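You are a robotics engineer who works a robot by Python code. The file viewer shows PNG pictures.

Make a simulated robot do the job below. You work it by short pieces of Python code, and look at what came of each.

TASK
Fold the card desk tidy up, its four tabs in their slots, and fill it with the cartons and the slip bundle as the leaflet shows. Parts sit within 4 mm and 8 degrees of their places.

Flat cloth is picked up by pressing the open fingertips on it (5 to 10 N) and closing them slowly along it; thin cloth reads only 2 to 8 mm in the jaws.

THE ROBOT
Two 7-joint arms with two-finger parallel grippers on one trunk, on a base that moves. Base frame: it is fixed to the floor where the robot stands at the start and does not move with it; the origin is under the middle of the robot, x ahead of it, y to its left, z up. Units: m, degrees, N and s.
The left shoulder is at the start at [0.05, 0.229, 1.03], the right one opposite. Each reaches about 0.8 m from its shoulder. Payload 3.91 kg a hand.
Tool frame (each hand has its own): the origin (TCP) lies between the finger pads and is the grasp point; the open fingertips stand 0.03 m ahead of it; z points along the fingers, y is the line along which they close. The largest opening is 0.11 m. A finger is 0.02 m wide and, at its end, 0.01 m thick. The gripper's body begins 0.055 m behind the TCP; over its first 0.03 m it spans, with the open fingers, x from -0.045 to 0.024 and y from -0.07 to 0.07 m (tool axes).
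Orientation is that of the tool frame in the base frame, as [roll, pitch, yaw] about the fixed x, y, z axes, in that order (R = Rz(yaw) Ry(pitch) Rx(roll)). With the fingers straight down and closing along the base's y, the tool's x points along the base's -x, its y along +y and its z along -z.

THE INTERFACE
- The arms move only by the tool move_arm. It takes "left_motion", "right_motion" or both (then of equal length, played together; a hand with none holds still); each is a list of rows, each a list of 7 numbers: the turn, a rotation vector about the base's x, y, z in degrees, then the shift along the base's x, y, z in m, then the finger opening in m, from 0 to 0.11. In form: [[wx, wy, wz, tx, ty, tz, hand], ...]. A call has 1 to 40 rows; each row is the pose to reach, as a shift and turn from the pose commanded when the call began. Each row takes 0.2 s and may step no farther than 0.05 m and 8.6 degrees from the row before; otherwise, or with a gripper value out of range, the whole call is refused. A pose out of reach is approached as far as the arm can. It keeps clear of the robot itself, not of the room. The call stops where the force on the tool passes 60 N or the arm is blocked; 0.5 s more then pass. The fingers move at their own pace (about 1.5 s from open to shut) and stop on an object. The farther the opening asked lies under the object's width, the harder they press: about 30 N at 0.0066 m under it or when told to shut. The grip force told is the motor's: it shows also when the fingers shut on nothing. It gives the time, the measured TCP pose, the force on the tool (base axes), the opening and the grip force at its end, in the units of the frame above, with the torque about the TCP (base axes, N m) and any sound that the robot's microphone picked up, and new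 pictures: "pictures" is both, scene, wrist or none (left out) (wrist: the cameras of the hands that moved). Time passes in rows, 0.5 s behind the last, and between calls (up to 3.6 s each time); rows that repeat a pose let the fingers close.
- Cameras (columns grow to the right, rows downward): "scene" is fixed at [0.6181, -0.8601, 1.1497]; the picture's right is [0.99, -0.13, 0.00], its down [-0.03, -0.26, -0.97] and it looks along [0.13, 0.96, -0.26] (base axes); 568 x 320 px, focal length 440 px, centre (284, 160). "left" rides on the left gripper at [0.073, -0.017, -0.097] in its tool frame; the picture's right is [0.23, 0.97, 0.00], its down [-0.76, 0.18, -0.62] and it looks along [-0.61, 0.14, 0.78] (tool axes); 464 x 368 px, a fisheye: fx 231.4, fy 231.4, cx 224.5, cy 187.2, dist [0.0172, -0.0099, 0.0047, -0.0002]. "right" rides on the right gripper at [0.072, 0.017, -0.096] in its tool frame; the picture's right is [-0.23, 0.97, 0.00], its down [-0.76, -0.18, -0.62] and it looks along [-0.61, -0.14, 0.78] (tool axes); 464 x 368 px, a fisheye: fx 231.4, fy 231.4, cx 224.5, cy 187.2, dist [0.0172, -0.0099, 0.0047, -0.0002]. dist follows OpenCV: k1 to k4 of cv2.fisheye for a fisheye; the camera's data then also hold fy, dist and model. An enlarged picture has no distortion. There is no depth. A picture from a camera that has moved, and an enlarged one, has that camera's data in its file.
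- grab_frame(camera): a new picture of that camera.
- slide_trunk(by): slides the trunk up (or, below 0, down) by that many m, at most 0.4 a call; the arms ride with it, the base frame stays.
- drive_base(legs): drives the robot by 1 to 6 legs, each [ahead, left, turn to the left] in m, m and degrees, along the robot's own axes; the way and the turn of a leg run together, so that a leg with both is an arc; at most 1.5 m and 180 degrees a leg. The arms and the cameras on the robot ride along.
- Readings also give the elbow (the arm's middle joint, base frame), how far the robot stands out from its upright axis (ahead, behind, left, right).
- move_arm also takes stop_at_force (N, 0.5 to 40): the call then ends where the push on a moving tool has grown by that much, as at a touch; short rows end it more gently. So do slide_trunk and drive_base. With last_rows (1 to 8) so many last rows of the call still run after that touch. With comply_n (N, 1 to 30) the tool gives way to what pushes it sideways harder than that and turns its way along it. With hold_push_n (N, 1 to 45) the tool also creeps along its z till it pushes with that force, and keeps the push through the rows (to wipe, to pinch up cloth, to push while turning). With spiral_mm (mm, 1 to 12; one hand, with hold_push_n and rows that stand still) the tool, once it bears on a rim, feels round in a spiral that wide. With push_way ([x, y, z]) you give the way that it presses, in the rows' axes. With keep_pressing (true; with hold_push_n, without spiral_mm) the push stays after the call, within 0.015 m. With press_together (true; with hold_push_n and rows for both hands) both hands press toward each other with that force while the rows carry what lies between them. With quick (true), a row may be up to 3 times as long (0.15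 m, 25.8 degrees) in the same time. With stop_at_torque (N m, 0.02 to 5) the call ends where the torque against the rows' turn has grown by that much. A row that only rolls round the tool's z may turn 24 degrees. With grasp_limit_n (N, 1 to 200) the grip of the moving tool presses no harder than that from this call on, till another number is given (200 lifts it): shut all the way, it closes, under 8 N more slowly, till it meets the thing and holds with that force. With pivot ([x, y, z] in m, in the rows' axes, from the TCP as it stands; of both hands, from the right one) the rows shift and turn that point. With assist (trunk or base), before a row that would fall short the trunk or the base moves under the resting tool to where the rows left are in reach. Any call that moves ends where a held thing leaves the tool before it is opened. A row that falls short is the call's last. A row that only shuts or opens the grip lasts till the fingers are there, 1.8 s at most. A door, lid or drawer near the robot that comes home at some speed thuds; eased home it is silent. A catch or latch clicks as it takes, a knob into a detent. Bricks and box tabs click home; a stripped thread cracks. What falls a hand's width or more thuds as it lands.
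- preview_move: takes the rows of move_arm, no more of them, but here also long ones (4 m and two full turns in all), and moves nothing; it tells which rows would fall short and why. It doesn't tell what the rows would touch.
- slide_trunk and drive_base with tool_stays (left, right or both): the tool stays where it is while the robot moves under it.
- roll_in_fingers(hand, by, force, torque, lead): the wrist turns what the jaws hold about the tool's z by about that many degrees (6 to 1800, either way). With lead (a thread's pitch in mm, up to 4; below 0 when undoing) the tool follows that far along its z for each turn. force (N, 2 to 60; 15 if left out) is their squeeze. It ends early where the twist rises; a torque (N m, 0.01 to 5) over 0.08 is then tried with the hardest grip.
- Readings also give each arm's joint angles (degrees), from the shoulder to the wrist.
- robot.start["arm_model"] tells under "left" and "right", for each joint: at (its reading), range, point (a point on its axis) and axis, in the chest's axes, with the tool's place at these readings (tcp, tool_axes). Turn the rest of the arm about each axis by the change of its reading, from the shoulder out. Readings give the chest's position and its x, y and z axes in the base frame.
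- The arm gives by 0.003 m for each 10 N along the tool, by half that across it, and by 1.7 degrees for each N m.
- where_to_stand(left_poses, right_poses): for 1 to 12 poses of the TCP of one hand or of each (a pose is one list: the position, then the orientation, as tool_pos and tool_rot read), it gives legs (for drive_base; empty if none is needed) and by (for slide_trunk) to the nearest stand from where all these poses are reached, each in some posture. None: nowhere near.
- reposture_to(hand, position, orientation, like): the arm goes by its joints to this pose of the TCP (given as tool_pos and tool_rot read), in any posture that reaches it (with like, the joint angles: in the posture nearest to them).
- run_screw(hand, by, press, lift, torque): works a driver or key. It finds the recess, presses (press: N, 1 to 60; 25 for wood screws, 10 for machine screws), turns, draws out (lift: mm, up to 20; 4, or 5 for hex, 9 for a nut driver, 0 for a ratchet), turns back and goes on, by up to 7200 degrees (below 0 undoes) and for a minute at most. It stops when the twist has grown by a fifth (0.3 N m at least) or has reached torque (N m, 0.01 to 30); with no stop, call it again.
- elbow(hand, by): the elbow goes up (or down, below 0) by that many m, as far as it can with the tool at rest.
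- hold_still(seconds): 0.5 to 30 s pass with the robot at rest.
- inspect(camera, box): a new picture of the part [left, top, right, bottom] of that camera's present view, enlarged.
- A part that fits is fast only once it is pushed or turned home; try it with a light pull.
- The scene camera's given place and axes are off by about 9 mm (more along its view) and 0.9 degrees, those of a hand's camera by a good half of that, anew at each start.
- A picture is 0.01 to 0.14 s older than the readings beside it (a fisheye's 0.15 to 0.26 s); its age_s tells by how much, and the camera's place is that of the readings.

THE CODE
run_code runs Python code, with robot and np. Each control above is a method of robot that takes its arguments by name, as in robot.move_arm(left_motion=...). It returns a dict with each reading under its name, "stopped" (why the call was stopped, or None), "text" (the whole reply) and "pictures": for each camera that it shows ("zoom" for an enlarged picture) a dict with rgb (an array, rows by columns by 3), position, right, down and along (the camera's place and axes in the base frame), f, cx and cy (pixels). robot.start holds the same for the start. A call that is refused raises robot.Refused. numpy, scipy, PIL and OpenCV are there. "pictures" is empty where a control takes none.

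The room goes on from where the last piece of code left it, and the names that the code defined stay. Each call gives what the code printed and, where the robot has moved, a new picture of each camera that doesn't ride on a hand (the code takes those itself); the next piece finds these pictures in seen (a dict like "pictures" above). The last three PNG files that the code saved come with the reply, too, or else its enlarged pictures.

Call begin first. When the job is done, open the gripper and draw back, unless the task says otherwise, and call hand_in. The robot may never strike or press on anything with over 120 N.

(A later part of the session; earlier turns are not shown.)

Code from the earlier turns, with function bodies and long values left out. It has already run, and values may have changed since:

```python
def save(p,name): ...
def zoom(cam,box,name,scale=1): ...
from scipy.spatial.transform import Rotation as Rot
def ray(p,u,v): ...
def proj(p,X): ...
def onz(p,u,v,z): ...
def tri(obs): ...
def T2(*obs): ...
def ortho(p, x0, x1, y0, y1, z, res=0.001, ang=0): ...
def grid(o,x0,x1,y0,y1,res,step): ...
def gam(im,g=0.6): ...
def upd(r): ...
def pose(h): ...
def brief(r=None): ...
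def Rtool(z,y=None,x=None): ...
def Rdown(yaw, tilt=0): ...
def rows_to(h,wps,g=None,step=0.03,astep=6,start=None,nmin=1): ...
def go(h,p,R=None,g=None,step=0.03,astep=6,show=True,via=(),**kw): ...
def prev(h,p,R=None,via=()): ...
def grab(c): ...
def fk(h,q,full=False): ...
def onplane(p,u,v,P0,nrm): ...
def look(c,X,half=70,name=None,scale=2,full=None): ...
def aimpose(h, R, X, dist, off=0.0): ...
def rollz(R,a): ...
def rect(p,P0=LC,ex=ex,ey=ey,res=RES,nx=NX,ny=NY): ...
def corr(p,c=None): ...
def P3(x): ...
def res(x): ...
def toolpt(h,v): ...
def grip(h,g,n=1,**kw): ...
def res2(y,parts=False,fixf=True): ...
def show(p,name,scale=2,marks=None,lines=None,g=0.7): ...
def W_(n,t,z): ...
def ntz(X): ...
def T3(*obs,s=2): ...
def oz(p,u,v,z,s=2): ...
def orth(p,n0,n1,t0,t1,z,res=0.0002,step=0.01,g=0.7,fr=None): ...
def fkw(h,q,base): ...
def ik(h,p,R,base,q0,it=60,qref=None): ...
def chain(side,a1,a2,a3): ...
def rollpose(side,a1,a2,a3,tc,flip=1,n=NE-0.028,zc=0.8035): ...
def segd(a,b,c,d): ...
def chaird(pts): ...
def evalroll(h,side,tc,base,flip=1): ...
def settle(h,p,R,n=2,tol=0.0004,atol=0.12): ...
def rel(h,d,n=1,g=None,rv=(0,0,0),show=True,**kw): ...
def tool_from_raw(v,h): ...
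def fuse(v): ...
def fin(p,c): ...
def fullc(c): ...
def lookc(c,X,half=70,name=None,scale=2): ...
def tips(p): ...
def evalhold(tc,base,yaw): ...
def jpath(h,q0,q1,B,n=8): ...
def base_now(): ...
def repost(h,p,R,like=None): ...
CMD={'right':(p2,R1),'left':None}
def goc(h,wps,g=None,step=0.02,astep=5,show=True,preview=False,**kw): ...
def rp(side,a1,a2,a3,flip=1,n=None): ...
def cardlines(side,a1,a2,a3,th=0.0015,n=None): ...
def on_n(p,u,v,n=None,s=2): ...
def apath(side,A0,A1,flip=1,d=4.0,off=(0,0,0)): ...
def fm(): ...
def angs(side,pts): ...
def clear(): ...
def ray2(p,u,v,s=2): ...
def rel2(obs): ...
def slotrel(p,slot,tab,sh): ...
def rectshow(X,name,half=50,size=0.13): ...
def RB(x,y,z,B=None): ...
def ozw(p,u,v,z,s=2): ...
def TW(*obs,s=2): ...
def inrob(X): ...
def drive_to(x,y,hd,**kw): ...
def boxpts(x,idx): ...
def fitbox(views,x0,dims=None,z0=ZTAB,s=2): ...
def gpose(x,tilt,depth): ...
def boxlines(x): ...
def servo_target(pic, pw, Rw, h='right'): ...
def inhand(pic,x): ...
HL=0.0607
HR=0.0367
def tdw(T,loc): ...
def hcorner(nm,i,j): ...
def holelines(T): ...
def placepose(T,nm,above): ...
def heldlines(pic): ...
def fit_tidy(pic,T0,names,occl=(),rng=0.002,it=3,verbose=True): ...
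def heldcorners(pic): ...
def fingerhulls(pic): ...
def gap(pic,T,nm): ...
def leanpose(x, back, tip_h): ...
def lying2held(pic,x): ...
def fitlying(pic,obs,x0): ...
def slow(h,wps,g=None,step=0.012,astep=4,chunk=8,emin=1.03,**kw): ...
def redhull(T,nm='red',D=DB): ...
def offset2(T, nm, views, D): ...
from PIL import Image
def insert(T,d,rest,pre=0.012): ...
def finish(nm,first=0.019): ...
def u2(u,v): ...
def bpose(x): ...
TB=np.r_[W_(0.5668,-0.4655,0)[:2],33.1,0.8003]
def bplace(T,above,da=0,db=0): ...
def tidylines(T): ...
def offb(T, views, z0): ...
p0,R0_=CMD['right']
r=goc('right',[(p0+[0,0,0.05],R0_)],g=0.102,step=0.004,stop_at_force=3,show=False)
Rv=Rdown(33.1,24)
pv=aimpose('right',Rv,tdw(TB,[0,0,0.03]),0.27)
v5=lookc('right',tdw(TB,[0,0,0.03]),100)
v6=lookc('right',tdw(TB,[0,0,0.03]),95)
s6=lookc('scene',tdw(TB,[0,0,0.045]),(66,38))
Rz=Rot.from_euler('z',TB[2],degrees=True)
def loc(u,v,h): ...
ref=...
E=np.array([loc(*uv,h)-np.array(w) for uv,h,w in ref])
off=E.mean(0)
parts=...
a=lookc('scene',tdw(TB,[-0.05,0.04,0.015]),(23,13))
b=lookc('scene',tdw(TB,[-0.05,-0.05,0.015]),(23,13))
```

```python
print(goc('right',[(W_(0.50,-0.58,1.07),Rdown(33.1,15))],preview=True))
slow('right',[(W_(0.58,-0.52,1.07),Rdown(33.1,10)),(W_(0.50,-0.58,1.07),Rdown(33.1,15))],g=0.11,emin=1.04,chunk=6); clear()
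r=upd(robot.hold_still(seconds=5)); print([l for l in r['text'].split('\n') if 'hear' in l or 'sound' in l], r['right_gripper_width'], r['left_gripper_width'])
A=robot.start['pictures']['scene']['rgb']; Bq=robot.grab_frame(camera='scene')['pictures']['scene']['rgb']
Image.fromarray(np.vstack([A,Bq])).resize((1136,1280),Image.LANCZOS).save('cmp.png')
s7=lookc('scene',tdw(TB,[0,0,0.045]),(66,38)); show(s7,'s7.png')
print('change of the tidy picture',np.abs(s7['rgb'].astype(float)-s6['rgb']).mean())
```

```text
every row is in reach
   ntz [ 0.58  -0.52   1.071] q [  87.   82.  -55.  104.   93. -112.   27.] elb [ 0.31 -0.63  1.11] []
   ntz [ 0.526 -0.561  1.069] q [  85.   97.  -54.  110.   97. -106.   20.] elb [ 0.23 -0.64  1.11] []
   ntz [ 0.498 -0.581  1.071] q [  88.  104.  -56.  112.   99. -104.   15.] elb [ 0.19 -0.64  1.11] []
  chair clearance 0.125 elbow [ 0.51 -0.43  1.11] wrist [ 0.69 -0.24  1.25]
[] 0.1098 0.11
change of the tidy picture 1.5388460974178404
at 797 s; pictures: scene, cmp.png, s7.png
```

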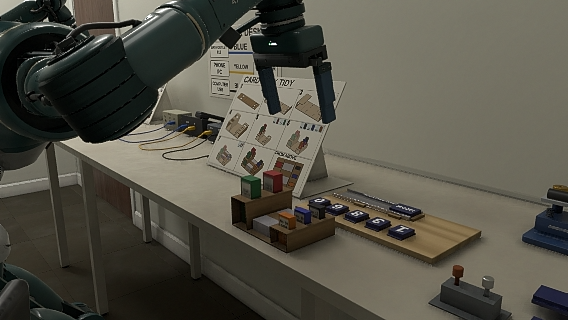

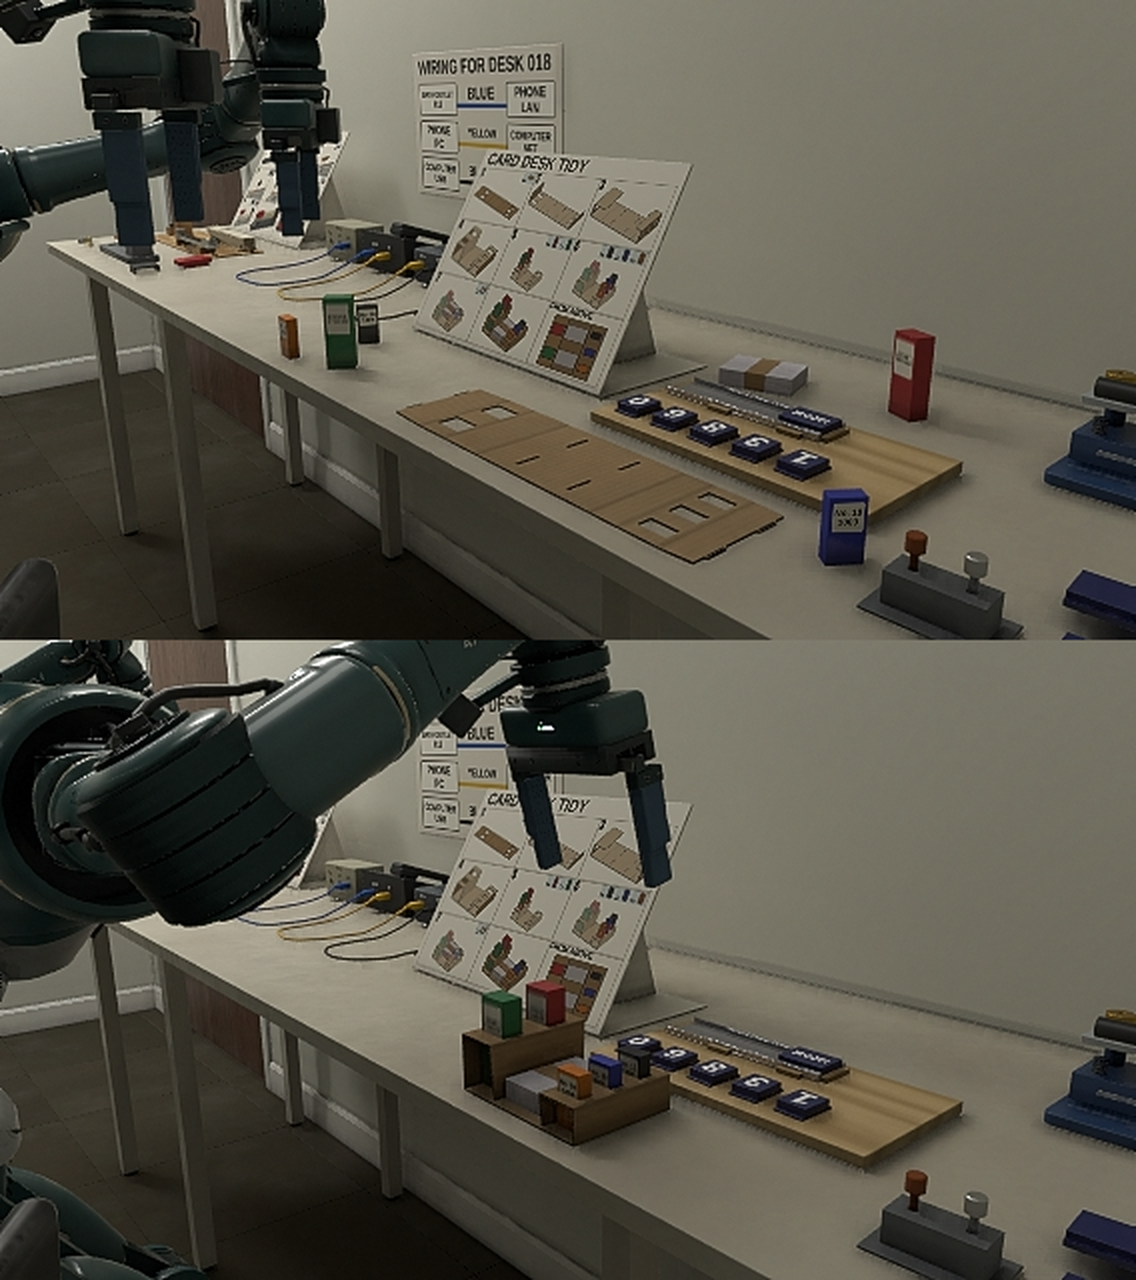

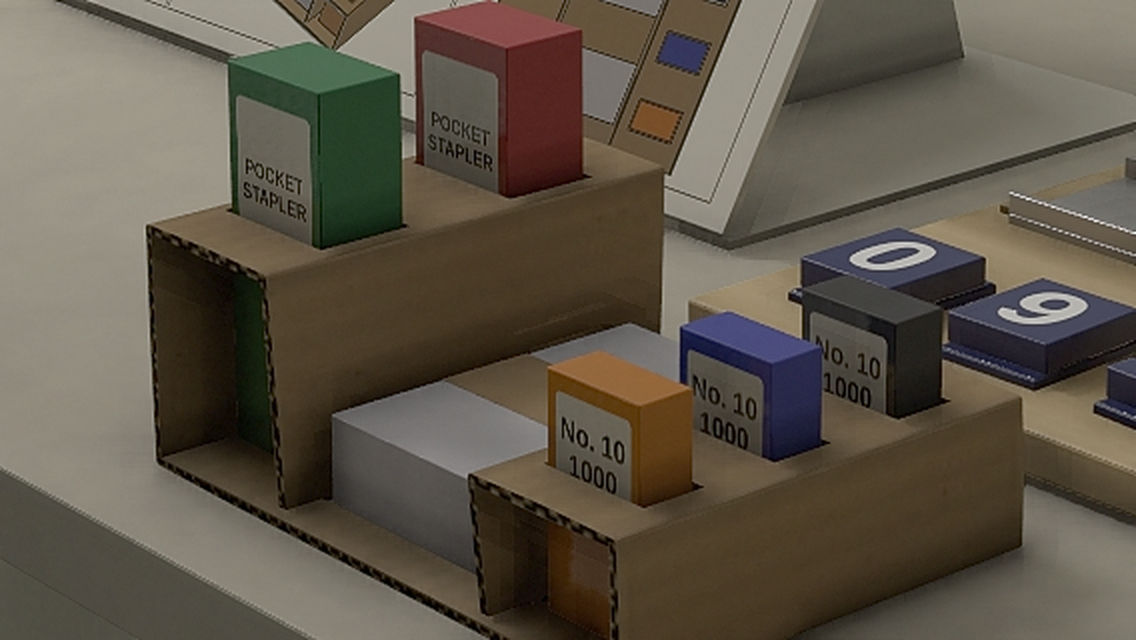

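Request:
hand_in()

```text
Handed in.
```

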